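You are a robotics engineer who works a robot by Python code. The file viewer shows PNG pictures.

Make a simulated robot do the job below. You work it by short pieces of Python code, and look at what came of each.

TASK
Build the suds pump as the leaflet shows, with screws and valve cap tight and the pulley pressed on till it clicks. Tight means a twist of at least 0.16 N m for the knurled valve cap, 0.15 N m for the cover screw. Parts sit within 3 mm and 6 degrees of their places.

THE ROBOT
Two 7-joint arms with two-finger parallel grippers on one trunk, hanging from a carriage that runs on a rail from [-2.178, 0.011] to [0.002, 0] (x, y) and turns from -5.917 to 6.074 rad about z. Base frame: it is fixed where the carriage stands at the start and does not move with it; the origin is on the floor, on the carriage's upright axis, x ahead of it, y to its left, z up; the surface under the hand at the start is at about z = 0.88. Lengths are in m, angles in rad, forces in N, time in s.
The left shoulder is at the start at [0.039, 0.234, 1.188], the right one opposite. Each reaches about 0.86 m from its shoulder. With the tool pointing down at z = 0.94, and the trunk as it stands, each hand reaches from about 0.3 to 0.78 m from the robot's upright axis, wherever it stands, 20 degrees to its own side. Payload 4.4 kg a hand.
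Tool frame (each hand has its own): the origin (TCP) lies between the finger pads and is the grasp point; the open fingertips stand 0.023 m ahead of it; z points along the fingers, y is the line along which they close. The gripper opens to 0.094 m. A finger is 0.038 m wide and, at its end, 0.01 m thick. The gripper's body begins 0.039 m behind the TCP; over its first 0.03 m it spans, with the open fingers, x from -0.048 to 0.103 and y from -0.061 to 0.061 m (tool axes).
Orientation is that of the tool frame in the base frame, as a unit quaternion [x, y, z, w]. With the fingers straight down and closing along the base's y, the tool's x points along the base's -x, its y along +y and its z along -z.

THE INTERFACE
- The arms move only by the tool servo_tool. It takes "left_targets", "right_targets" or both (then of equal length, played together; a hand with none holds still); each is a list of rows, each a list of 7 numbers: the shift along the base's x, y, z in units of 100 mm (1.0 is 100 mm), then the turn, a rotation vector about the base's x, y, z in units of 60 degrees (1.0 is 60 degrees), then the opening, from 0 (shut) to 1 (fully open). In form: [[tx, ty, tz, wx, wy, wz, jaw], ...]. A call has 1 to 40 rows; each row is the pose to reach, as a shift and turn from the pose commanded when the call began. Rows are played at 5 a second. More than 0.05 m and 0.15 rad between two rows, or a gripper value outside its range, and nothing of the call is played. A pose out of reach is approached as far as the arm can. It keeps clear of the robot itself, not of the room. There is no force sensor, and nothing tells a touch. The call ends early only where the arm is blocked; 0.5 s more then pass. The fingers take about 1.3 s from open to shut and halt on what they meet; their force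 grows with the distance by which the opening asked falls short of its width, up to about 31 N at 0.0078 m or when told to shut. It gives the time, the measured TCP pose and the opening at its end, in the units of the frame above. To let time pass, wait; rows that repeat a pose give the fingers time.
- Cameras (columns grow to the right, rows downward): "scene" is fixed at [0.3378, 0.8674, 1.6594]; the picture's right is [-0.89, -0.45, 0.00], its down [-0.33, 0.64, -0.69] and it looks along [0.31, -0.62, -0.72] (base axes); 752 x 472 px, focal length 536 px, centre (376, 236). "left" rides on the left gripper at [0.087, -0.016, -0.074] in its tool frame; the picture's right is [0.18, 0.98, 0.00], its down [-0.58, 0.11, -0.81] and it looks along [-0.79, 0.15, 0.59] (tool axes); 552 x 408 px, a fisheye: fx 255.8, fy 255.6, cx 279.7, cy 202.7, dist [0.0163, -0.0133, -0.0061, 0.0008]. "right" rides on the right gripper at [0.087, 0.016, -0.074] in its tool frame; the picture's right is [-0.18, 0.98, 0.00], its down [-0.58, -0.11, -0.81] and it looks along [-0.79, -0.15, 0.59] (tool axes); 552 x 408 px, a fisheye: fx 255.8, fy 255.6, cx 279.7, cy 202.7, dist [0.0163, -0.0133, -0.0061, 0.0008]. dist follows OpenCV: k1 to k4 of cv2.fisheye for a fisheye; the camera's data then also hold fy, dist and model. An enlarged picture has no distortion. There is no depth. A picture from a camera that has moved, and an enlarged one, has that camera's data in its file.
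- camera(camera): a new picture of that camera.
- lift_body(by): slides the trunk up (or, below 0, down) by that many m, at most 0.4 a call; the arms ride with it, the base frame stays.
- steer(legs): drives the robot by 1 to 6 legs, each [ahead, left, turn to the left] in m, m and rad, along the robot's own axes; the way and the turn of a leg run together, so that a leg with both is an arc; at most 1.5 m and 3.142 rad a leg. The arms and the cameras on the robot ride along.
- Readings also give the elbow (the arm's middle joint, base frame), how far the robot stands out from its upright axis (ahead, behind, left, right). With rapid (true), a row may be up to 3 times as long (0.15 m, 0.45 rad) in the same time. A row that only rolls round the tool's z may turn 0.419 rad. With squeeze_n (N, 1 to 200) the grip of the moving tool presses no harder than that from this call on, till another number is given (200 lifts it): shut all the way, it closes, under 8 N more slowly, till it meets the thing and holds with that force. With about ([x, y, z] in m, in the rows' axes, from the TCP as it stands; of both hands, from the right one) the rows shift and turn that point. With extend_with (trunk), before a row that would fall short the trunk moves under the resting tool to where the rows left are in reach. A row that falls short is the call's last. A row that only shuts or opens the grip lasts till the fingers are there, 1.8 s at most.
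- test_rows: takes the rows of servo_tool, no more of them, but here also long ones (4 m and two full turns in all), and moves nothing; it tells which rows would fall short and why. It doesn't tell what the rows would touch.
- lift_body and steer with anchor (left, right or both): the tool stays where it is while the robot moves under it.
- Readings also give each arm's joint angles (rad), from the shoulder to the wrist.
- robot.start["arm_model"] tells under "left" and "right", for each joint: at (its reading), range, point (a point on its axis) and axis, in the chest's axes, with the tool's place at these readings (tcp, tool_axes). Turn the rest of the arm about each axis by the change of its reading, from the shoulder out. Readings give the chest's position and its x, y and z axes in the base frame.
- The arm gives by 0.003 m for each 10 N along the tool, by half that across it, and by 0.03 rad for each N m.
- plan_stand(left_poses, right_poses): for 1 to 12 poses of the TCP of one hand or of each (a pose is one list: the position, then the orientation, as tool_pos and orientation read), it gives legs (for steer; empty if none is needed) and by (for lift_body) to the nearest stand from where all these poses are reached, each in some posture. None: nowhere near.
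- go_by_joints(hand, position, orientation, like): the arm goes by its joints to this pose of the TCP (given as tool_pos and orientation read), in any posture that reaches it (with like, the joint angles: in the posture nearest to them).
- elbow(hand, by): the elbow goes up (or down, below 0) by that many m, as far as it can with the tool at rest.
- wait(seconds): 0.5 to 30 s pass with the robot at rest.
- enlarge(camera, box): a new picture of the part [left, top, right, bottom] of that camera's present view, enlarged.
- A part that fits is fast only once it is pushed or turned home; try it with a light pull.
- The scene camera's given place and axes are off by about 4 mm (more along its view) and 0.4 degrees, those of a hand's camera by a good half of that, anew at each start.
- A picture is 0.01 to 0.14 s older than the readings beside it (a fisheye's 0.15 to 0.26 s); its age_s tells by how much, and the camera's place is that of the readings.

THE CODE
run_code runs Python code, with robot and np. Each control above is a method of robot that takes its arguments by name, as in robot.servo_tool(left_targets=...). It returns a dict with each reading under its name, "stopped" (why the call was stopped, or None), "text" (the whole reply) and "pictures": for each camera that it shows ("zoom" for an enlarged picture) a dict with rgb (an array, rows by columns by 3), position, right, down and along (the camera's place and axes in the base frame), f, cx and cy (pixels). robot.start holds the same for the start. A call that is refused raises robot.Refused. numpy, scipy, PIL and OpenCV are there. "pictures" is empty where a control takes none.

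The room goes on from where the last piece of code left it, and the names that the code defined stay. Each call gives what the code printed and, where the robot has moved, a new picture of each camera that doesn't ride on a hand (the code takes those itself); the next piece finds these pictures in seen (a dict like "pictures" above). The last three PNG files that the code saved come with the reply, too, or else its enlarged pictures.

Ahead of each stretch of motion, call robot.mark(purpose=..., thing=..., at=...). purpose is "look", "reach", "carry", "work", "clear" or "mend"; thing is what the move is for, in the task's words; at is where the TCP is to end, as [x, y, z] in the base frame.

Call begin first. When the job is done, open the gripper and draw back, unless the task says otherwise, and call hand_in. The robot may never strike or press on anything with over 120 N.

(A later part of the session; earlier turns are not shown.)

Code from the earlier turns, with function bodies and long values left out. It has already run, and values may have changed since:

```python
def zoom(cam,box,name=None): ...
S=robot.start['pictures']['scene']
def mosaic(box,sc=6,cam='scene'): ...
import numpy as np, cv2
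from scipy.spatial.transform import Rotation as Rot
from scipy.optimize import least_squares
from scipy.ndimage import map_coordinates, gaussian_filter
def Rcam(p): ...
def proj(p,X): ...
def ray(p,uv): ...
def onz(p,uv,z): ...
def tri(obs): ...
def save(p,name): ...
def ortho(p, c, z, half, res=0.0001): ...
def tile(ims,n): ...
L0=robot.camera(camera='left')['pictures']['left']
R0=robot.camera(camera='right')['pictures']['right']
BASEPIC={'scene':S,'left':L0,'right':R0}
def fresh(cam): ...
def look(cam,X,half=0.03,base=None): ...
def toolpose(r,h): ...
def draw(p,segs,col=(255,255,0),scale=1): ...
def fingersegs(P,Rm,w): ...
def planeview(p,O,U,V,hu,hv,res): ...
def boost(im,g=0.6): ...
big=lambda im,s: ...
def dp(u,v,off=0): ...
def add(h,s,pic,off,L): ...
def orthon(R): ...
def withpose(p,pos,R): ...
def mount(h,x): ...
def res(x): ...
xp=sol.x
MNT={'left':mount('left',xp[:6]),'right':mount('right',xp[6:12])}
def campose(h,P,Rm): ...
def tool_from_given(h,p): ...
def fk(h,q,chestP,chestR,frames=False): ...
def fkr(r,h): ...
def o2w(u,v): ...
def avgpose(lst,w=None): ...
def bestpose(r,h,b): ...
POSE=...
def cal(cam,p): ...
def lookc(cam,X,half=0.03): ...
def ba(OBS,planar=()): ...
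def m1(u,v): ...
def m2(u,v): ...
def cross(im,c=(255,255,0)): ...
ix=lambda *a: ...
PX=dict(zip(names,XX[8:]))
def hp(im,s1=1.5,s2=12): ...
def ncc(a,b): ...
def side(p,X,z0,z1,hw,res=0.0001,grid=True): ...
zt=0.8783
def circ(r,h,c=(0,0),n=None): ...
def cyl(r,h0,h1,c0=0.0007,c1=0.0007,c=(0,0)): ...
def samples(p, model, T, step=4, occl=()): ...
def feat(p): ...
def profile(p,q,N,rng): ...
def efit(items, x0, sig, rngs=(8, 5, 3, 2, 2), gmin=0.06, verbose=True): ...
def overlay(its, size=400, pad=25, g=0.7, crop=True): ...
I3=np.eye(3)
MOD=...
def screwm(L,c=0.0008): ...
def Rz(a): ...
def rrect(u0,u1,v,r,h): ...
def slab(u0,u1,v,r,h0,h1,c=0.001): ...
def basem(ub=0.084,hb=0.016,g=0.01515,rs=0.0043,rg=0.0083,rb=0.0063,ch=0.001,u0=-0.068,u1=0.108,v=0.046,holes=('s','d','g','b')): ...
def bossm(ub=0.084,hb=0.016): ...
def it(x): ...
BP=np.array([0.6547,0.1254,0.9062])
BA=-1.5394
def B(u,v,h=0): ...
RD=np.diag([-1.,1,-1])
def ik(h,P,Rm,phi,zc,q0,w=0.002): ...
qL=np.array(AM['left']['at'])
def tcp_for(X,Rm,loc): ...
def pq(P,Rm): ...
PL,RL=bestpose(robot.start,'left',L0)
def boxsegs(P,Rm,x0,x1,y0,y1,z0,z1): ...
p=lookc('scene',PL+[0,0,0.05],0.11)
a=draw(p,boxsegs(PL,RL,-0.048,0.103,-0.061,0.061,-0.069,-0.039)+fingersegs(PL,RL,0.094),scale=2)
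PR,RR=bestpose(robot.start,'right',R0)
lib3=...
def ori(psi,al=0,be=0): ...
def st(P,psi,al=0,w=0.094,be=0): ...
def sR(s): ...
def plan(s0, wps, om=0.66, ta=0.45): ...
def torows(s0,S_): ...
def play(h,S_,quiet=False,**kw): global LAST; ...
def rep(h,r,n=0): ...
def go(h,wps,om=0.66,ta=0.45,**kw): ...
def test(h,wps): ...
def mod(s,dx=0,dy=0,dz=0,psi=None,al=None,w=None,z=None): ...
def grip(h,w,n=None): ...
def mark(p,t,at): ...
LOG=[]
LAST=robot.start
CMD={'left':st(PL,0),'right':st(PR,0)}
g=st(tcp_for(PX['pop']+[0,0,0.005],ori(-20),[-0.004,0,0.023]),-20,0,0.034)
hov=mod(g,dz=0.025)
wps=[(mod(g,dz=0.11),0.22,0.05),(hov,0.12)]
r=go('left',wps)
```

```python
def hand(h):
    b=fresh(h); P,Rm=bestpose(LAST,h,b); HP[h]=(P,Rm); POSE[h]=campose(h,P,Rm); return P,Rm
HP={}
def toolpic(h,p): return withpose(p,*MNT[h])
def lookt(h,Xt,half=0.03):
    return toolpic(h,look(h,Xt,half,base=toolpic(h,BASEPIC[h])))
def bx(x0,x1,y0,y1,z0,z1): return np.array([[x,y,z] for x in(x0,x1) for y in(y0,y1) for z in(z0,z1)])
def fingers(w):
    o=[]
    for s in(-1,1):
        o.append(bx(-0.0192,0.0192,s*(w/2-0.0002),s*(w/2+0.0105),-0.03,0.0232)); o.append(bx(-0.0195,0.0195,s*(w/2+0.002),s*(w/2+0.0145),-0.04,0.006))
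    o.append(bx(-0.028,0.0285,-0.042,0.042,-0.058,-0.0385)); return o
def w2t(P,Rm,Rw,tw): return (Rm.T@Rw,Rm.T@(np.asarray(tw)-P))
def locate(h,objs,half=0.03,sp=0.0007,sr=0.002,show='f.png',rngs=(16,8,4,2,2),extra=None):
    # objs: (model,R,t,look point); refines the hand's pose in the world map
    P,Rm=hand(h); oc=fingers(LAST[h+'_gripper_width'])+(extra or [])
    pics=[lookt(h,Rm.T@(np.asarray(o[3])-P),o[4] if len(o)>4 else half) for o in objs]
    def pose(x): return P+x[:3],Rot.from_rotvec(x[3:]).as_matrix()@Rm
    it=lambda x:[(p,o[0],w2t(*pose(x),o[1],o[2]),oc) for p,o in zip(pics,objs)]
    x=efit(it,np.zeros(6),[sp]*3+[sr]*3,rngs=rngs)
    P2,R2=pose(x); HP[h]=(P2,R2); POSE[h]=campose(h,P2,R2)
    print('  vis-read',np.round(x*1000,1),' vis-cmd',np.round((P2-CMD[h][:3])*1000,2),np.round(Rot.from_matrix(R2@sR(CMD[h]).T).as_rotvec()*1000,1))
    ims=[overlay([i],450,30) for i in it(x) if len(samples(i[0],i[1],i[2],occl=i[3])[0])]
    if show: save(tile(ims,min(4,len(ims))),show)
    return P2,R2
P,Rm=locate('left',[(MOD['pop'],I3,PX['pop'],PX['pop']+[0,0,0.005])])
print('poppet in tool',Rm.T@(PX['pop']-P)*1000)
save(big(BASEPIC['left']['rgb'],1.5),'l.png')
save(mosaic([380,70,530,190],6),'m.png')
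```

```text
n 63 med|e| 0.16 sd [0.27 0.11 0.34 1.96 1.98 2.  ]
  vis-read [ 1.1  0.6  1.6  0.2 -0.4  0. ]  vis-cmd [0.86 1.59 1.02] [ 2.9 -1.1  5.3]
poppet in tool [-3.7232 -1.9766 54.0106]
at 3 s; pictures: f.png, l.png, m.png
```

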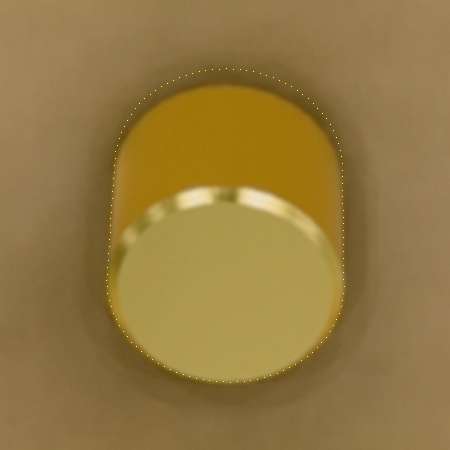

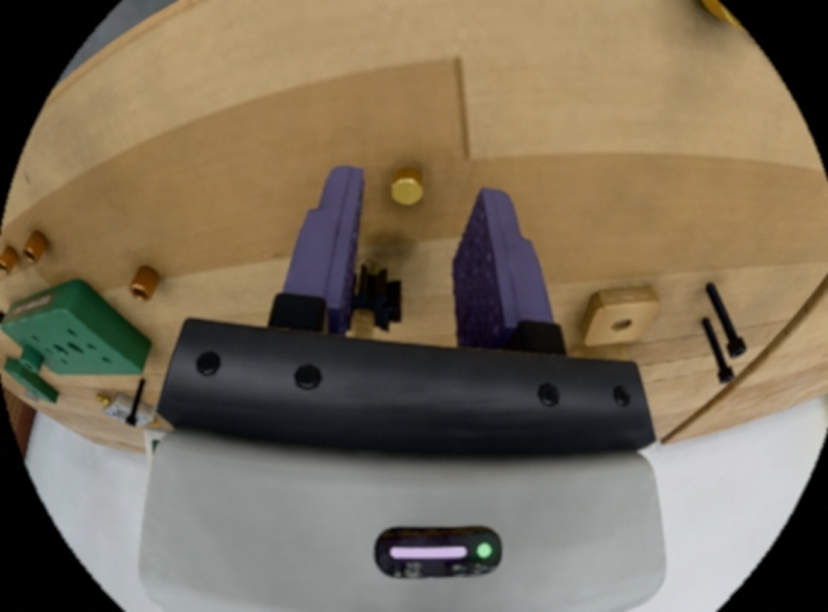

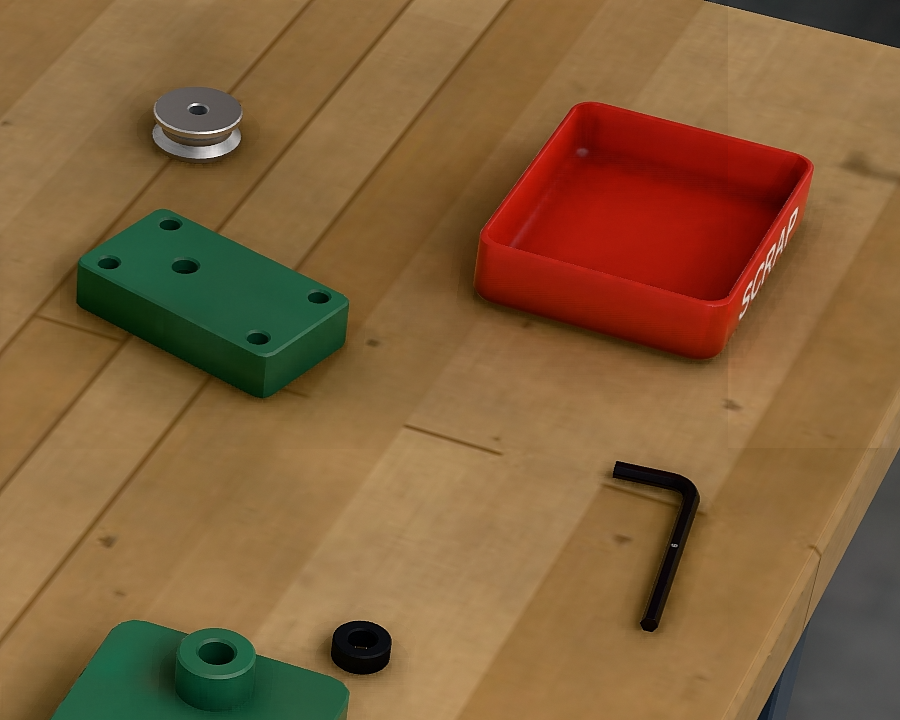

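```python
MX0,MX1,MY0,MY1,MRES=0.49,1.05,-0.45,0.72,0.0003
def mapgrid():
    xs=np.arange(MX0,MX1,MRES);ys=np.arange(MY0,MY1,MRES)
    return np.stack(list(np.meshgrid(xs,ys,indexing='ij'))+[np.full((len(xs),len(ys)),zt)],-1)
def buildmap():
    G=mapgrid(); out=np.zeros(G.shape[:2]+(3,),np.float32); wsum=np.zeros(G.shape[:2],np.float32)
    uv0=proj(cal('scene',S),G)
    for y in np.arange(60,472,60):
        for x in np.arange(100,540,100):
            b=[x,min(y,472-79),x+125.4,min(y,472-79)+78.7]
            m=(uv0[...,0]>b[0])&(uv0[...,0]<b[2])&(uv0[...,1]>b[1])&(uv0[...,1]<b[3])
            if not m.any(): continue
            p=cal('scene',zoom('scene',[float(v) for v in b])); uv=proj(p,G[m])
            w=np.clip(np.minimum.reduce([uv[:,0],751-uv[:,0],uv[:,1],471-uv[:,1]])/100,0,1)**2
            im=p['rgb'].astype(np.float32)
            out[m]+=w[:,None]*np.stack([map_coordinates(im[...,k],[uv[:,1],uv[:,0]],order=1) for k in range(3)],-1); wsum[m]+=w
    return (out/np.maximum(wsum,1e-6)[...,None]).astype(np.uint8)
MAP=buildmap()
save(cv2.resize(MAP[::-1,::-1],None,fx=0.4,fy=0.4,interpolation=cv2.INTER_AREA),'m.png')
for c in (0.001,0.0015,0.002,0.0025):
    MOD['pop']=dict(hulls=[cyl(0.006,0,0.011,c,0.0006)]); print(c)
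    P,Rm=locate('left',[(MOD['pop'],I3,PX['pop'],PX['pop']+[0,0,0.005])],show='f%d.png'%(c*1e4))
```

```text
0.001
  n 54 med|e| 0.13 sd [0.31 0.11 0.47 1.96 1.98 2.  ]
  vis-read [ 0.9  0.6  0.8  0.3 -0.4  0. ]  vis-cmd [0.65 1.64 0.16] [ 2.9 -1.   5.3]
0.0015
  n 58 med|e| 0.16 sd [0.31 0.12 0.47 1.95 1.98 2.  ]
  vis-read [ 1.   0.6  1.1  0.3 -0.4  0. ]  vis-cmd [0.74 1.62 0.52] [ 2.9 -1.   5.3]
0.002
  n 71 med|e| 0.17 sd [0.25 0.11 0.34 1.95 1.98 2.  ]
  vis-read [ 0.9  0.6  1.9  0.3 -0.3  0. ]  vis-cmd [0.62 1.64 1.26] [ 2.9 -1.   5.3]
0.0025
  n 70 med|e| 0.46 sd [0.27 0.11 0.35 1.97 1.98 2.  ]
  vis-read [ 1.6  0.5  1.1  0.1 -0.6  0. ]  vis-cmd [1.31 1.5  0.54] [ 2.8 -1.2  5.3]
at 3 s; pictures: f15.png, f20.png, f25.png
```

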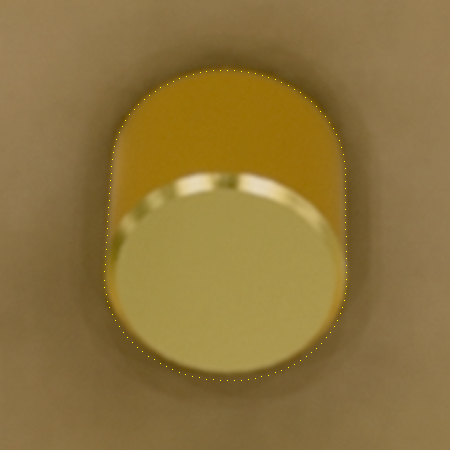

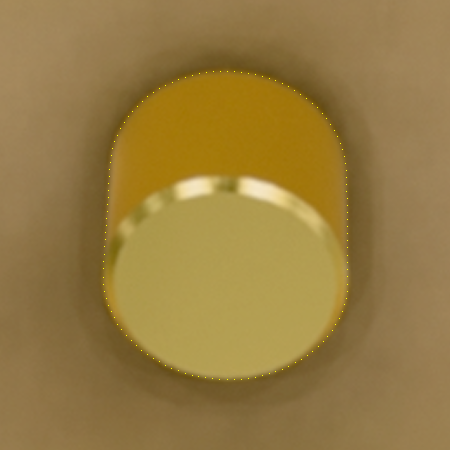

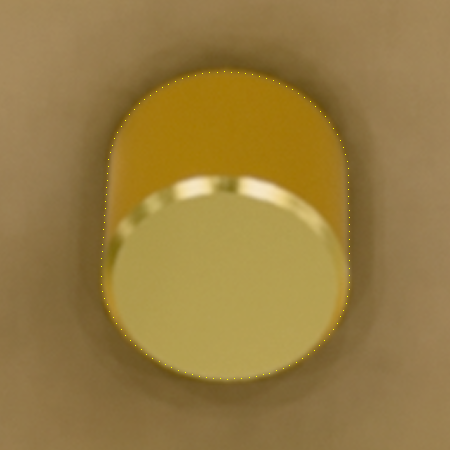

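```python
MG=np.log(MAP.astype(np.float32).mean(2)+5)
MAPF={s:gaussian_filter(MG,s)-gaussian_filter(MG,5*s) for s in (2,5)}
rr=MAP.astype(float)+1; wood=(np.abs(rr[...,1]/rr[...,0]-0.76)<0.09)&(np.abs(rr[...,2]/rr[...,0]-0.45)<0.13)&(rr[...,0]>70)
Gm=mapgrid()
def mask_box(x0,x1,y0,y1): wood[(Gm[...,0]>x0)&(Gm[...,0]<x1)&(Gm[...,1]>y0)&(Gm[...,1]<y1)]=False
mask_box(0.735,0.89,0.27,0.60); mask_box(0.665,0.745,0.49,0.575); mask_box(0.48,0.545,0.50,0.57);mask_box(0.48,0.497,-1,1)
from scipy.ndimage import binary_erosion,binary_opening,minimum_filter,maximum_filter
wood=minimum_filter(maximum_filter(wood,3),45)
def texloc(h,P,Rm,ext=0.13,show=None,sp=0.001,sr=0.003,occ=None):
    b=toolpic(h,BASEPIC[h]); pics=[toolpic(h,zoom(h,bb)) for bb in ([170,20,390,200],[40,40,220,220],[340,60,520,240])]
    i0=max(0,int((P[0]-ext-MX0)/MRES));i1=int((P[0]+ext-MX0)/MRES);j0=max(0,int((P[1]-ext-MY0)/MRES));j1=int((P[1]+ext-MY0)/MRES)
    sl=(slice(i0,i1),slice(j0,j1)); G=Gm[sl]; oc=fingers(LAST[h+'_gripper_width'])+(occ or [])
    x=np.zeros(6); pose=lambda x:(P+x[:3],Rot.from_rotvec(x[3:]).as_matrix()@Rm)
    for s in (5,2,2):
        Pp,Rp=pose(x); Gt=(G-Pp)@Rp; D=[]
        for p in pics:
            uv=proj(p,Gt).astype(np.float32); cz=(Gt-p['position'])@p['along']
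            im=cv2.remap(p['rgb'],uv[...,0],uv[...,1],cv2.INTER_LINEAR); r_=im.astype(float)+1
            ok=(cz>0.02)&(uv.min(-1)>2)&(uv.max(-1)<549)&(r_[...,0]>r_[...,2]*1.25)&(r_[...,0]>r_[...,1])&(r_[...,2]>0.3*r_[...,0])&(r_[...,0]>60)
            ok=minimum_filter(maximum_filter(ok,3),10*s+21)&wood[sl]
            g=np.log(im.astype(np.float32).mean(2)+5); F=gaussian_filter(g,s)-gaussian_filter(g,5*s)
            M=MAPF[s][sl]; n=70
            for a in range(8,G.shape[0]-n-8,n//2):
                for c in range(8,G.shape[1]-n-8,n//2):
                    if not ok[a:a+n,c:c+n].all(): continue
                    f=F[a:a+n,c:c+n]; cc=cv2.matchTemplate(np.ascontiguousarray(M[a-8:a+n+8,c-8:c+n+8]),np.ascontiguousarray(f),cv2.TM_CCOEFF_NORMED)
                    k=np.unravel_index(cc.argmax(),cc.shape)
                    if cc.max()<0.7: continue
                    k=np.clip(k,1,15); z=cc[k[0]-1:k[0]+2,k[1]-1:k[1]+2].astype(float)
                    H=-np.array([[z[2,1]-2*z[1,1]+z[0,1],(z[2,2]+z[0,0]-z[2,0]-z[0,2])/4],[0,z[1,2]-2*z[1,1]+z[1,0]]]);H[1,0]=H[0,1]
                    gr=np.array([z[2,1]-z[0,1],z[1,2]-z[1,0]])/2; ev,V=np.linalg.eigh(H)
                    if ev[1]<=0: continue
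                    use=ev>0.15*ev[1]; d=k-8+V[:,use]@((V[:,use].T@gr)/ev[use])
                    Wt=(V[:,use]*np.sqrt(ev[use]/ev[1])).T
                    D.append((Gt[a+n//2,c+n//2],G[a+n//2,c+n//2,:2]+d*MRES,Wt,p['position']))
        if len(D)<3: print('  texloc: too few'); return P,Rm
        def f(y):
            Pp,Rp=pose(y); r=[y[:3]/sp,y[3:]/sr]
            for Xt,W,Wt,cp in D:
                o=Pp+Rp@cp; dd=Rp@(Xt-cp); e=Wt@((o+dd*(zt-o[2])/dd[2])[:2]-W)/0.0003
                r.append(np.sign(e)*np.sqrt(np.log1p(e*e)))
            return np.concatenate(r)
        so=least_squares(f,x,x_scale=0.001); x=so.x
    P2,R2=pose(x)
    print('  tex n',len(D),'med %.2f'%(np.median(np.abs(so.fun[6:]))*0.3),'d',np.round(x*1000,1),'sd',np.round(np.sqrt(np.diag(np.linalg.inv(so.jac.T@so.jac)))*1000,1),'tex-cmd',np.round((P2-CMD[h][:3])*1000,2),np.round(Rot.from_matrix(R2@sR(CMD[h]).T).as_rotvec()*1000,1))
    return P2,R2
MOD['pop']=dict(hulls=[cyl(0.006,0,0.011,0.002,0.0006)])
P,Rm=hand('left'); P2,R2=texloc('left',P,Rm)
save(cv2.resize((MAP*(0.5+0.5*wood[...,None])).astype(np.uint8)[::-1,::-1],None,fx=0.35,fy=0.35,interpolation=cv2.INTER_AREA),'m.png')
```

```text
tex n 76 med 0.05 d [ 0.1  0.9  2.5  1.9 -2.6  0.1] sd [0.1 0.1 0.3 2.2 2.1 0.9] tex-cmd [-0.17  1.87  1.9 ] [ 4.5 -3.2  5.4]
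at 3 s; pictures: m.png
```

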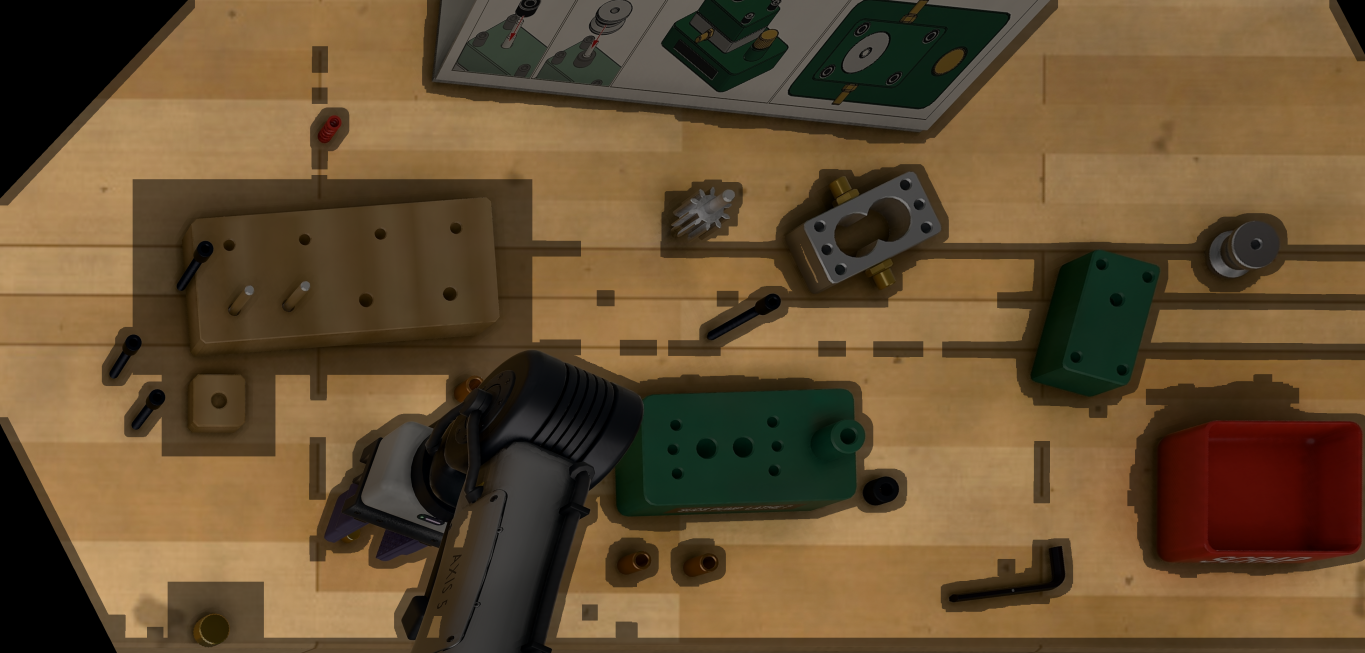

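```python
def padm(w,sides=(-1,1)):
    return dict(lines=[np.array([[0.0188,s*(w/2+0.0006),-0.02],[0.0188,s*(w/2+0.0006),0.023],[-0.0188,s*(w/2+0.0006),0.023],[-0.0188,s*(w/2+0.0006),-0.02]]) for s in sides])
def bumps(w,s):
    i,j=np.meshgrid(np.arange(16),np.arange(12)); m=((i+j)%2==(0 if s>0 else 1))
    return np.stack([(7.5-i[m])*xp[12]/2+s*xp[14],np.full(m.sum(),s*w/2),0.0205-j[m]*xp[13]],-1)
def dots(p,X,scale,im=None,col=(255,255,0)):
    if im is None: im=big(boost(p['rgb'],0.7),scale)
    for u,v in (proj(p,X)+0.5)*scale-0.5: cv2.circle(im,(int(round(u)),int(round(v))),1,col,-1)
    return im
p=lookc('scene',P2+[0,0,-0.01],0.03)
im=dots(p,bumps(0.035,-1)@R2.T+P2,3); im=dots(p,np.linspace([-0.0188,-0.018,0.023],[0.0188,-0.018,0.023],20)@R2.T+P2,3,im,(0,255,255))
im=dots(p,np.linspace([0.0188,-0.018,-0.02],[0.0188,-0.018,0.023],20)@R2.T+P2,3,im,(0,255,255))
save(im[300:1100,750:1600],'f.png')
q=lookt('left',[0,0,0.0],0.033)
im=dots(q,np.r_[bumps(0.035,-1),bumps(0.035,1)],2); save(im,'g.png')
```

```text
at 3 s; pictures: f.png, g.png
```

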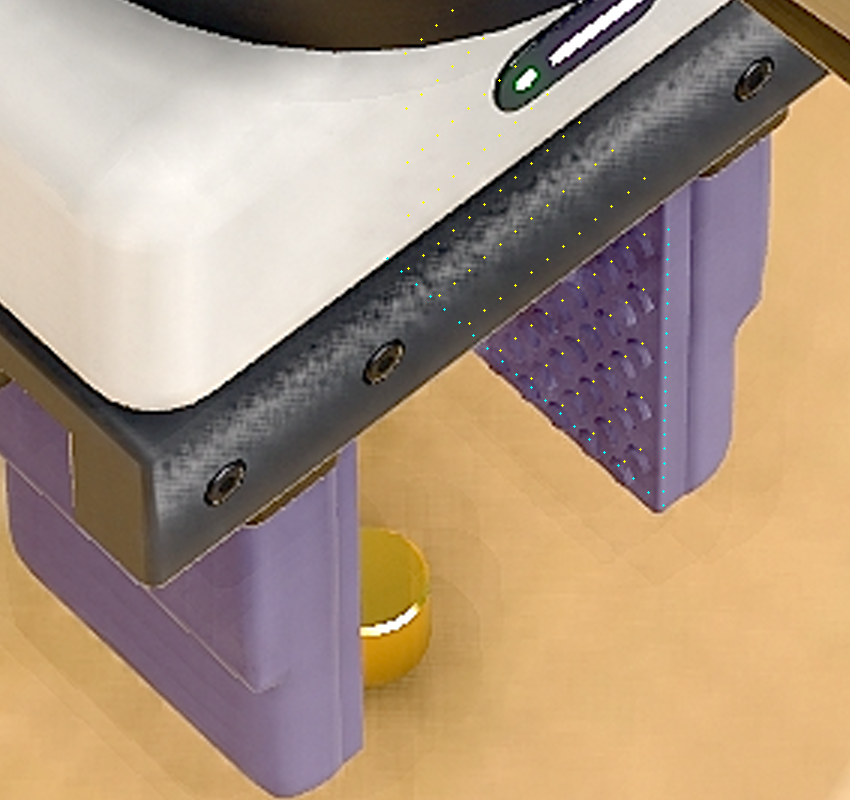

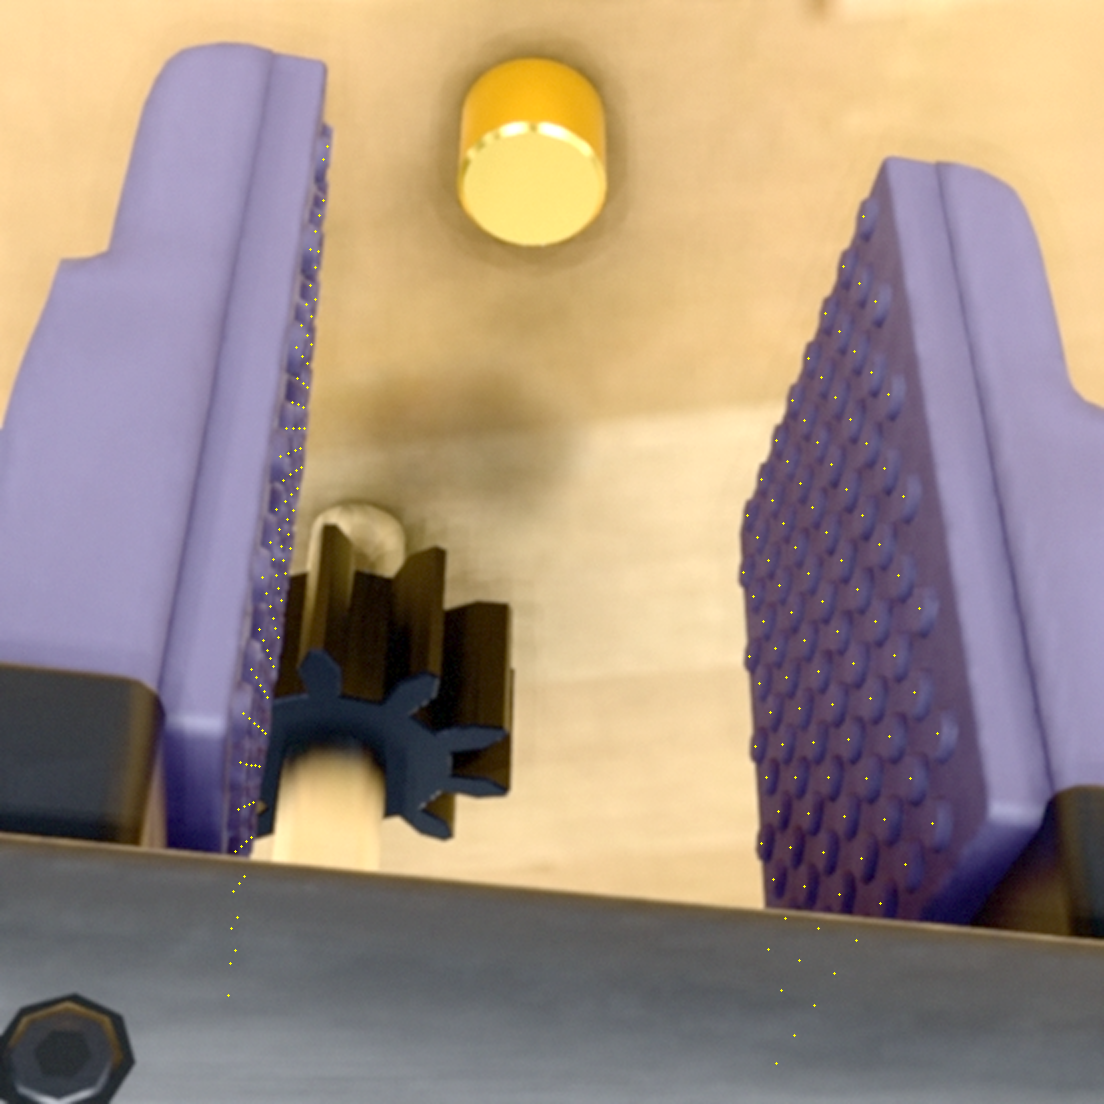

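```python
tip=np.array([0,0,0.023])
for h in MNT: MNT[h]=(tip+(MNT[h][0]-tip)*1.011,MNT[h][1])
print(MNT['left'][0],MNT['right'][0])
P,Rm=hand('left'); P2,R2=texloc('left',P,Rm)
P3,R3=locate('left',[(MOD['pop'],I3,PX['pop'],PX['pop']+[0,0,0.005])],show=None)
def aim(h,X,loc,Pm,Rm,**kw):
    # command state that puts tool point loc at map point X, given the hand is at (Pm,Rm) in the map
    s=mod(CMD[h],**kw); Rn=sR(s)@sR(CMD[h]).T@Rm
    s[:3]=CMD[h][:3]+(np.asarray(X)-Rn@np.asarray(loc))-Pm; return s
Pm=(P2+P3)/2
g=aim('left',PX['pop']+[0,0,0.005],[-0.004,0,0.023],Pm,R3,w=0.026); print(g)
r=go('left',[(g,0.06)])
r=grip('left',0,12)
P,Rm=hand('left'); P2,R2=texloc('left',P,Rm)
print(R2.T@(PX['pop']-P2)*1000)
RX=np.diag([-1.,1,-1])
def inhand(h,m,t0,R0=RX,sig=(0.0006,0.0004,0.0006,0.02,0.02),half=0.022,c=None,show='f.png',rngs=(12,6,3,2,2),w=None):
    p=lookt(h,np.asarray(t0)+R0@[0,0,0.005] if c is None else c,half); oc=fingers(w or LAST[h+'_gripper_width'])
    T=lambda x:(Rot.from_rotvec([x[3],x[4],0]).as_matrix()@R0,x[:3])
    it=lambda x:[(p,m,T(x),oc)]
    x=efit(it,np.r_[t0,0,0],sig,rngs=rngs); print('  in hand',np.round(x*1000,2))
    if show: save(overlay(it(x),600,60),show)
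    return T(x)
Th=inhand('left',MOD['pop'],R2.T@(PX['pop']-P2))
```

```text
[ 0.0852 -0.0141 -0.0747] [ 0.0857  0.017  -0.0738]
  tex n 76 med 0.04 d [ 1.   0.7  1.5  1.2 -2.5 -0.1] sd [0.1 0.1 0.3 2.2 2.1 0.9] tex-cmd [0.73 1.73 0.93] [ 3.8 -3.2  5.1]
  n 85 med|e| 0.07 sd [0.22 0.1  0.29 1.94 1.98 2.  ]
  vis-read [ 1.5  0.6  1.4  0.3 -0.6  0. ]  vis-cmd [1.18 1.58 0.77] [ 2.9 -1.2  5.3]
[  0.5851   0.4227   0.9055 -20.       0.       0.       0.026 ]
left rows 5 t 4.4 read-cmd [-1.2 -0.3 -1.2] fk-cmd [-0.6  0.1 -1.7] rot [ 3.9 -0.7  7.6] w 0.0264 q [ 1.39  0.94 -1.63  1.34  1.51 -1.35  0.06] el [0.28 0.52 1.14] zc 1.184
left rows 1 t 6.0 read-cmd [-1.2 -0.3 -1.2] fk-cmd [-0.6  0.3 -1.7] rot [ 3.9 -0.7  7.6] w 0.0109 q [ 1.39  0.94 -1.63  1.34  1.51 -1.35  0.06] el [0.28 0.52 1.14] zc 1.184
  tex n 71 med 0.06 d [ 1.5  0.8 -0.3  0.  -3.3  0.5] sd [0.1 0.1 0.2 1.8 1.7 1. ] tex-cmd [ 0.24  0.84 -1.75] [ 4.5 -2.6  5.5]
[-4.3802  0.9484 25.4054]
  n 32 med|e| 0.43 sd [ 0.34  0.16  0.33 19.16 18.31]
  in hand [ -4.14   0.16  25.19  -9.54 -11.67]
at 6 s; pictures: scene, f.png
```

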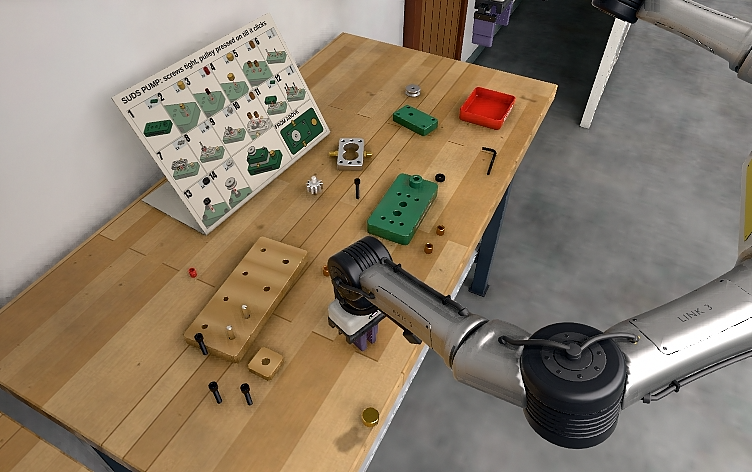

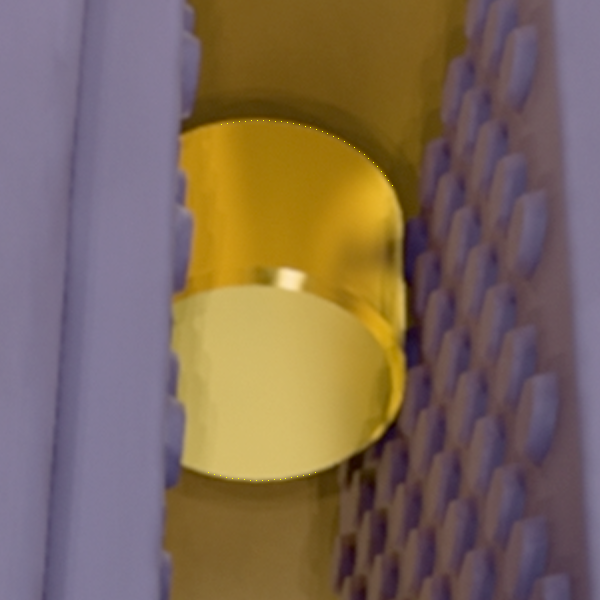

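```python
locp=Th[1].copy()
boss=B(0.084,0,0.016)
hov=st(tcp_for(boss+[0,0,0.006],ori(0),locp),0,0,0)
mark('carry','valve poppet',mod(hov,dz=-0.008))
r=go('left',[(mod(CMD['left'],z=0.985),0.12,0.04),(mod(hov,z=0.985),0.22,0.025),(hov,0.06)])
def held_occ(m,T): return [hh@T[0].T+T[1] for hh in m['hulls']]
def merge(*ms):
    o={}
    for m in ms:
        for k,v in m.items(): o[k]=o.get(k,[])+list(v)
    return o
def locbase(h,extra=None,holes=('s','d','g','b'),show='f.png',at=(0.084,0,0.016),rngs=(12,6,3,2,2)):
    Rb=Rz(BA)
    objs=[(basem(holes=holes),Rb,BP,B(0.02,0,0),0.085),(merge(bossm(),dict(holes=basem(holes=('b',))['holes'])),Rb,BP,B(*at),0.028)]
    return locate(h,objs,extra=extra,show=show,rngs=rngs,sp=0.001,sr=0.003)
P,Rm=hand('left')
Th2=inhand('left',MOD['pop'],locp,show='g.png')
P3,R3=locbase('left',held_occ(MOD['pop'],Th2))
print('part-hole',(P3+R3@Th2[1]-boss)*1000)
save(big(BASEPIC['left']['rgb'],1.5),'l.png')
```

```text
left rows 16 t 9.5 read-cmd [ 0.7  1.4 -1.1] fk-cmd [-0.4  1.4 -1.2] rot [ 0. -2.  0.] w 0.0109 q [ 1.46  0.15 -1.6   0.97  1.51 -1.47  0.83] el [0.41 0.26 1.15] zc 1.190
  n 26 med|e| 0.35 sd [ 0.34  0.15  0.34 19.19 18.22]
  in hand [ -3.8    0.06  24.78  -0.9  -10.71]
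  n 241 med|e| 0.18 sd [0.21 0.08 0.24 1.67 2.47 1.45]
  vis-read [ 0.7 -1.1  0.6  1.3 -1.3 -0.2]  vis-cmd [ 0.31  0.39 -0.68] [ 1.6 -1.6  1.3]
part-hole [0.01   0.3435 5.7403]
at 10 s; pictures: scene, g.png, f.png, l.png
```

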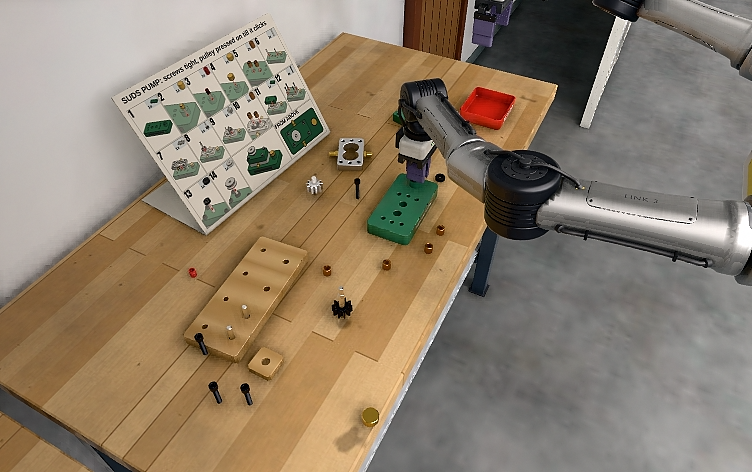

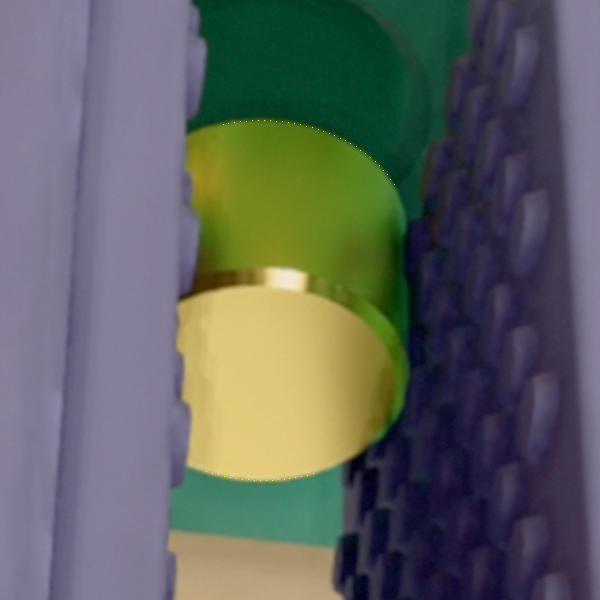

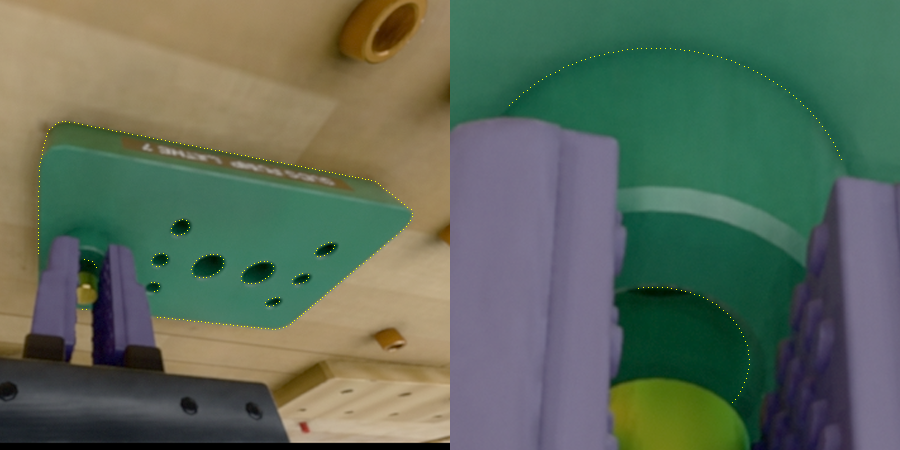

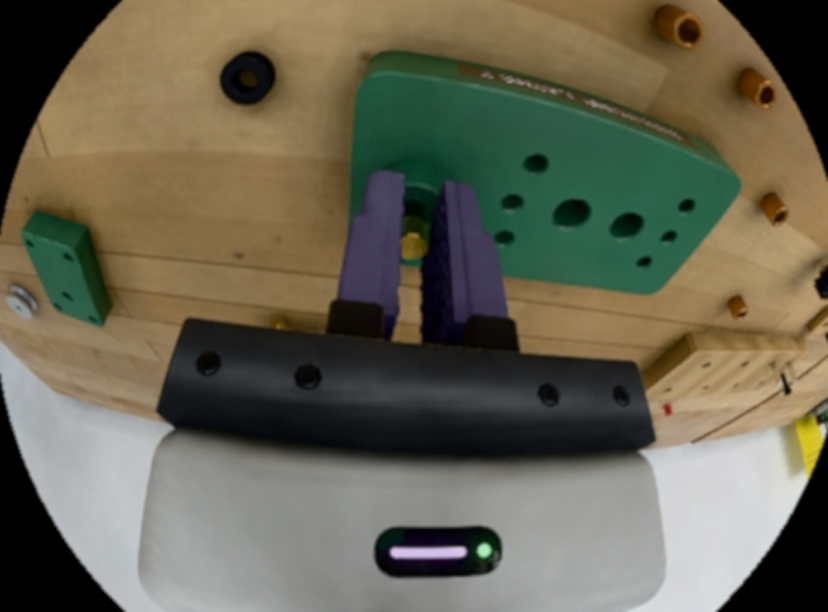

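```python
locp=np.array([-0.0041,0.0001,0.0251])
g=aim('left',boss+[0,0,-0.0018],locp,P3,R3)
r=go('left',[(g,0.02)])
P3,R3=locbase('left',held_occ(MOD['pop'],Th2))
Th2=inhand('left',MOD['pop'],locp,show='g.png')
print('part-hole',(P3+R3@locp-boss)*1000)
```

```text
left rows 4 t 10.4 read-cmd [-0.9  0.3  0.8] fk-cmd [-1.1  1.  -0.1] rot [ 0. -2.  0.] w 0.0109 q [ 1.45  0.15 -1.6   0.97  1.5  -1.46  0.83] el [0.41 0.26 1.15] zc 1.190
  n 179 med|e| 0.18 sd [0.22 0.14 0.28 2.   2.6  1.7 ]
  vis-read [ 2.  -0.1  1.   3.2 -1.9 -0.8]  vis-cmd [0.76 0.54 1.07] [ 2.7 -2.2  0.7]
  n 30 med|e| 0.24 sd [ 0.32  0.14  0.34 18.86 18.63]
  in hand [-3.7  -0.02 24.7  -1.31 -9.46]
part-hole [ 0.4648  0.1733 -0.054 ]
at 10 s; pictures: scene, f.png, g.png
```

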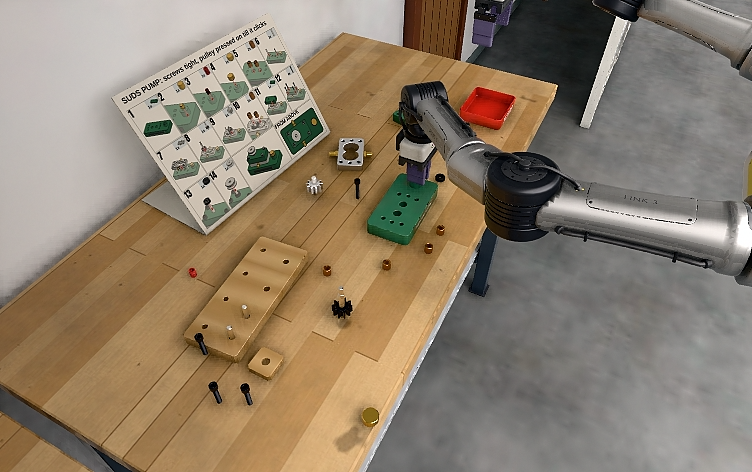

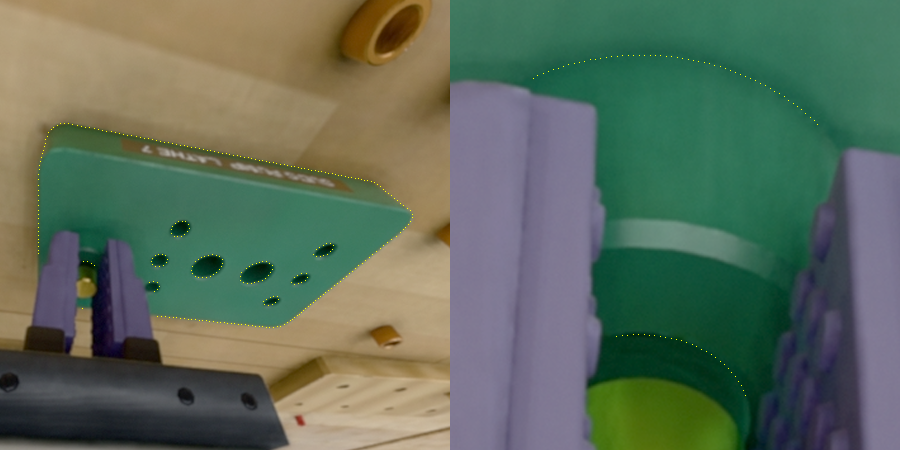

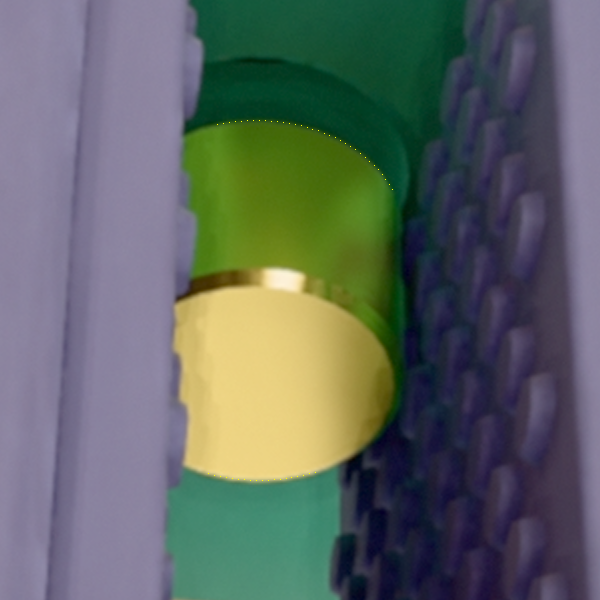

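```python
p=lookc('scene',boss,0.03)
w=0.012
im=dots(p,np.linspace([-0.019,w/2+0.0005,0.023],[0.019,w/2+0.0005,0.023],20)@R3.T+P3,4,None,(0,255,255))
im=dots(p,np.linspace([-0.019,-w/2-0.0005,0.023],[0.019,-w/2-0.0005,0.023],20)@R3.T+P3,4,im,(0,255,255))
im=dots(p,np.linspace([0.019,-w/2-0.0005,0.0],[0.019,-w/2-0.0005,0.023],20)@R3.T+P3,4,im,(0,255,255))
im=dots(p,np.linspace([0.019,w/2+0.0005,0.0],[0.019,w/2+0.0005,0.023],20)@R3.T+P3,4,im,(0,255,255))
im=dots(p,circ(0.013,0)+boss,4,im)
save(im[600:1300,1100:1900],'f.png')
```

```text
at 10 s; pictures: f.png
```

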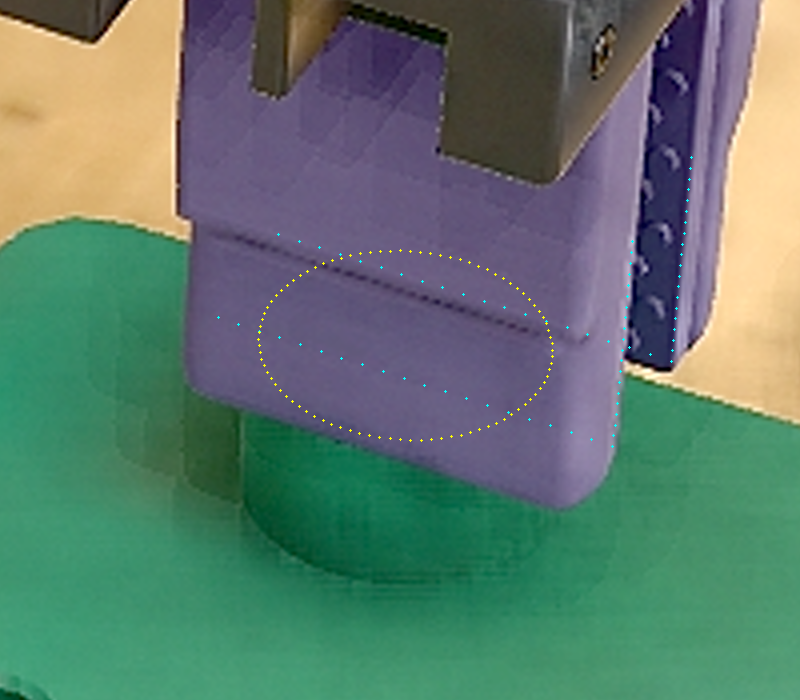

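```python
r=go('left',[(mod(CMD['left'],dx=-0.0003,dy=-0.0001,dz=-0.002),0.02)])
P3,R3=locbase('left',held_occ(MOD['pop'],Th2),show=None)
d=(P3+R3@locp-boss)*1000; print('part-hole',d)
if np.hypot(d[0],d[1])<0.8 and d[2]<-0.7:
    mark('clear','valve poppet',mod(CMD['left'],dz=0.05))
    r=grip('left',0.028)
    hand('left'); save(lookt('left',[0,0,0.023],0.025),'g.png')
```

```text
left rows 2 t 11.0 read-cmd [-0.5  0.3  2.8] fk-cmd [-0.6  1.2  2.1] rot [ 0. -2.  0.] w 0.0109 q [ 1.45  0.15 -1.6   0.97  1.5  -1.46  0.83] el [0.41 0.26 1.15] zc 1.190
  n 204 med|e| 0.17 sd [0.21 0.1  0.24 1.67 2.56 1.56]
  vis-read [ 1.7 -0.1 -0.5  1.9 -2.2 -1.4]  vis-cmd [0.85 0.61 1.7 ] [ 1.6 -2.7  0.1]
part-hole [ 0.2643  0.1121 -1.4195]
left rows 1 t 11.9 read-cmd [-0.5 -0.1 -0.4] fk-cmd [-1.   0.8 -0.6] rot [ 0. -2.  0.] w 0.0280 q [ 1.45  0.15 -1.6   0.97  1.5  -1.46  0.83] el [0.41 0.26 1.14] zc 1.190
at 12 s; pictures: scene, g.png
```

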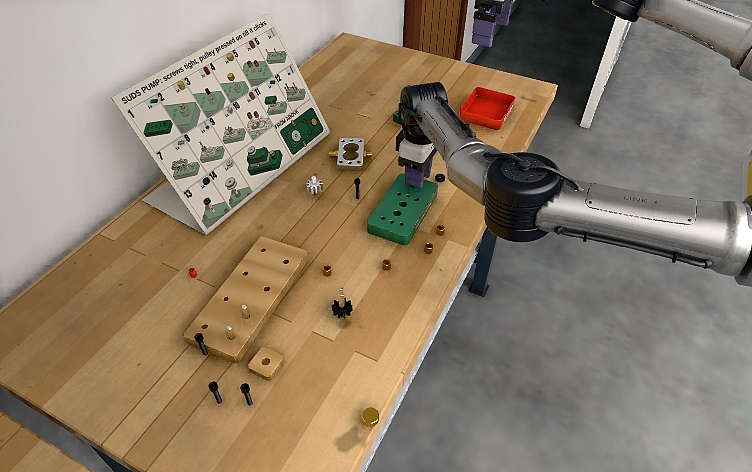

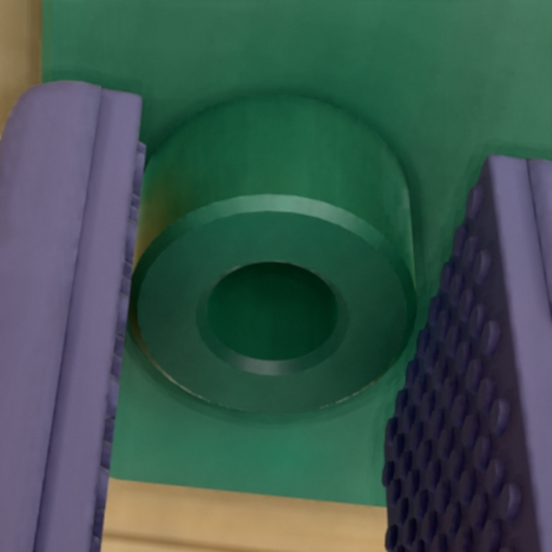

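```python
P3,R3=locbase('left',None)
print('tips above boss',(P3+R3@tip-boss)*1000)
P,Rm=hand('left'); P2,R2=texloc('left',P,Rm)
for h,c,r in LOG[-4:]: print(c[:3],r['left_tool_pos'],r['left_joint angles'],r['chest position'])
```

```text
n 197 med|e| 0.58 sd [0.23 0.07 0.23 1.75 2.71 1.89]
  vis-read [ 1.6 -0.2 -0.7  9.  -1.8 -5.7]  vis-cmd [ 0.94  0.25 -1.04] [ 9.5 -1.8 -5.4]
tips above boss [-3.7642 -0.1708 -2.0741]
  tex n 64 med 0.05 d [ 2.3  0.7  1.2 -0.5 -1.2  2.3] sd [0.2 0.2 0.2 1.7 1.9 1.2] tex-cmd [1.64 1.14 0.83] [-0.1 -1.2  2.7]
[0.6532 0.0413 0.9534] [0.6539, 0.0427, 0.9523] [1.461, 0.15, -1.6, 0.972, 1.506, -1.471, 0.829] [-0.0021, 0.0004, 1.1903]
[0.6529 0.0409 0.9462] [0.652, 0.0412, 0.947] [1.452, 0.148, -1.602, 0.97, 1.501, -1.464, 0.829] [-0.0022, 0.0003, 1.1903]
[0.6526 0.0408 0.9442] [0.6521, 0.0411, 0.947] [1.452, 0.148, -1.602, 0.97, 1.501, -1.464, 0.829] [-0.0021, 0.0004, 1.1904]
[0.6526 0.0408 0.9442] [0.6521, 0.0407, 0.9438] [1.449, 0.147, -1.604, 0.969, 1.499, -1.461, 0.827] [-0.0022, 0.0003, 1.1902]
at 12 s; pictures: f.png
```

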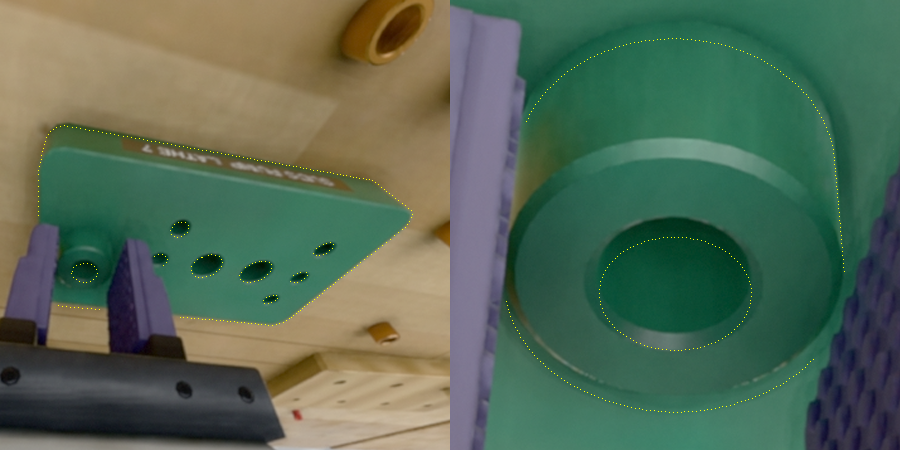

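```python
def gradim(p,s):
    k='_g%g'%s
    if k not in p:
        F=[np.sqrt(p['rgb'][...,c].astype(np.float32)+4) for c in range(3)]
        p[k]=([gaussian_filter(f,s,order=(0,1))*s for f in F],[gaussian_filter(f,s,order=(1,0))*s for f in F])
    return p[k]
def coarse(its,shifts,s=1.8):
    # shifts: translations of the model in the picture's frame
    sc=np.zeros(len(shifts))
    for p,m,T,oc in its:
        X,N=samples(p,m,T,step=6,occl=oc)
        if not len(X): continue
        q=proj(p,(X@T[0].T+T[1])[None]+shifts[:,None]); gx,gy=gradim(p,s); c=[q[...,1],q[...,0]]
        g=np.sqrt(sum((map_coordinates(a,c,order=1)*N[:,0]+map_coordinates(b,c,order=1)*N[:,1])**2 for a,b in zip(gx,gy)))
        sc+=np.sqrt(np.minimum(g,0.5)).sum(1)
    return sc
def grid3(r,stp): a=np.arange(-r,r+1e-9,stp); return np.stack(np.meshgrid(a,a,a,indexing='ij'),-1).reshape(-1,3)
def locate(h,objs,half=0.03,sp=0.001,sr=0.002,show='f.png',rngs=(4,3,2,2),extra=None,init=None,cr=0.0036):
    P,Rm=hand(h); Pr=P.copy()
    if init is not None: P,Rm=init
    oc=fingers(LAST[h+'_gripper_width'])+(extra or [])
    pics=[lookt(h,Rm.T@(np.asarray(o[3])-P),o[4] if len(o)>4 else half) for o in objs]
    def pose(x): return P+x[:3],Rot.from_rotvec(x[3:]).as_matrix()@Rm
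    it=lambda x:[(p,o[0],w2t(*pose(x),o[1],o[2]),oc) for p,o in zip(pics,objs)]
    sh=grid3(cr,0.0004); sc=coarse(it(np.zeros(6)),sh); sc=sc/sc.max()-0.004*(np.linalg.norm(sh,axis=1)/0.001)**2
    P=P-Rm@sh[sc.argmax()]
    x=efit(it,np.zeros(6),[sp]*3+[sr]*3,rngs=rngs)
    P2,R2=pose(x); HP[h]=(P2,R2); POSE[h]=campose(h,P2,R2)
    print('  vis-read',np.round((P2-Pr)*1000,1),' vis-cmd',np.round((P2-CMD[h][:3])*1000,2),np.round(Rot.from_matrix(R2@sR(CMD[h]).T).as_rotvec()*1000,1))
    ims=[overlay([i],450,30) for i in it(x) if len(samples(i[0],i[1],i[2],occl=i[3])[0])]
    if show: save(tile(ims,min(4,len(ims))),show)
    return P2,R2
def locbase(h,extra=None,holes=('s','d','g','b'),show='f.png',at=(0.084,0,0.016),**kw):
    Rb=Rz(BA)
    objs=[(basem(holes=holes),Rb,BP,B(0.02,0,0),0.085),(merge(bossm(),dict(holes=basem(holes=holes)['holes'])),Rb,BP,B(*at),0.028)]
    return locate(h,objs,extra=extra,show=show,sr=0.003,**kw)
P3,R3=locbase('left',None)
print('tips above boss',(P3+R3@tip-boss)*1000)
```

```text
n 362 med|e| 0.21 sd [0.11 0.04 0.1  1.26 2.13 1.33]
  vis-read [2.5 0.2 0.5]  vis-cmd [1.87 0.64 0.16] [3.  0.7 1.2]
tips above boss [-2.8974  0.0717 -0.8684]
at 12 s; pictures: f.png
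```

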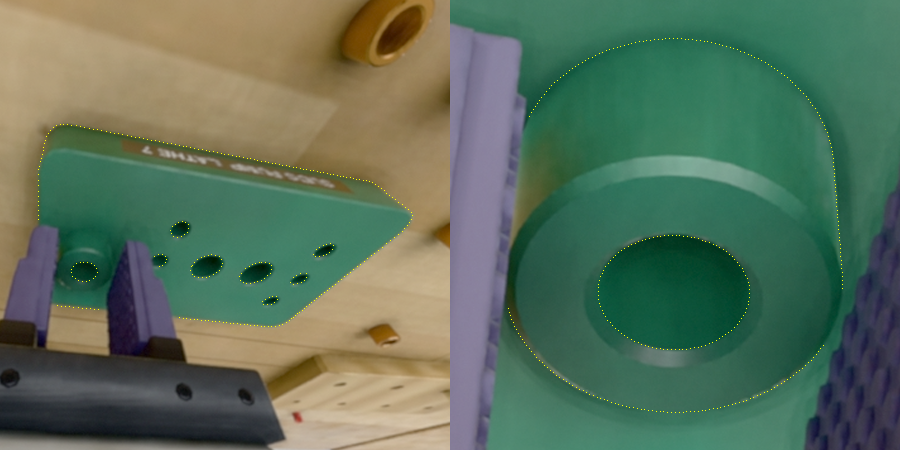

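```python
p=lookc('scene',boss,0.03)
w=0.028
ims=[]
for Pm,Rm in ((P3,R3),(P2,R2)):
    im=dots(p,np.linspace([-0.019,-w/2-0.0005,0.023],[0.019,-w/2-0.0005,0.023],20)@Rm.T+Pm,5,None,(0,255,255))
    im=dots(p,np.linspace([0.019,-w/2-0.0005,0.0],[0.019,-w/2-0.0005,0.023],20)@Rm.T+Pm,5,im,(0,255,255))
    im=dots(p,np.linspace([0.019,w/2+0.0005,0.0],[0.019,w/2+0.0005,0.023],20)@Rm.T+Pm,5,im,(0,255,255))
    im=dots(p,bumps(w,-1)@Rm.T+Pm,5,im)
    ims.append(im[700:1500,1800:2450])
save(tile(ims,2),'f.png')
q=lookt('left',[0,0,0.0],0.03)
im=dots(q,np.r_[bumps(0.028,-1),bumps(0.028,1)],2); save(im,'g.png')
```

```text
at 12 s; pictures: f.png, g.png
```

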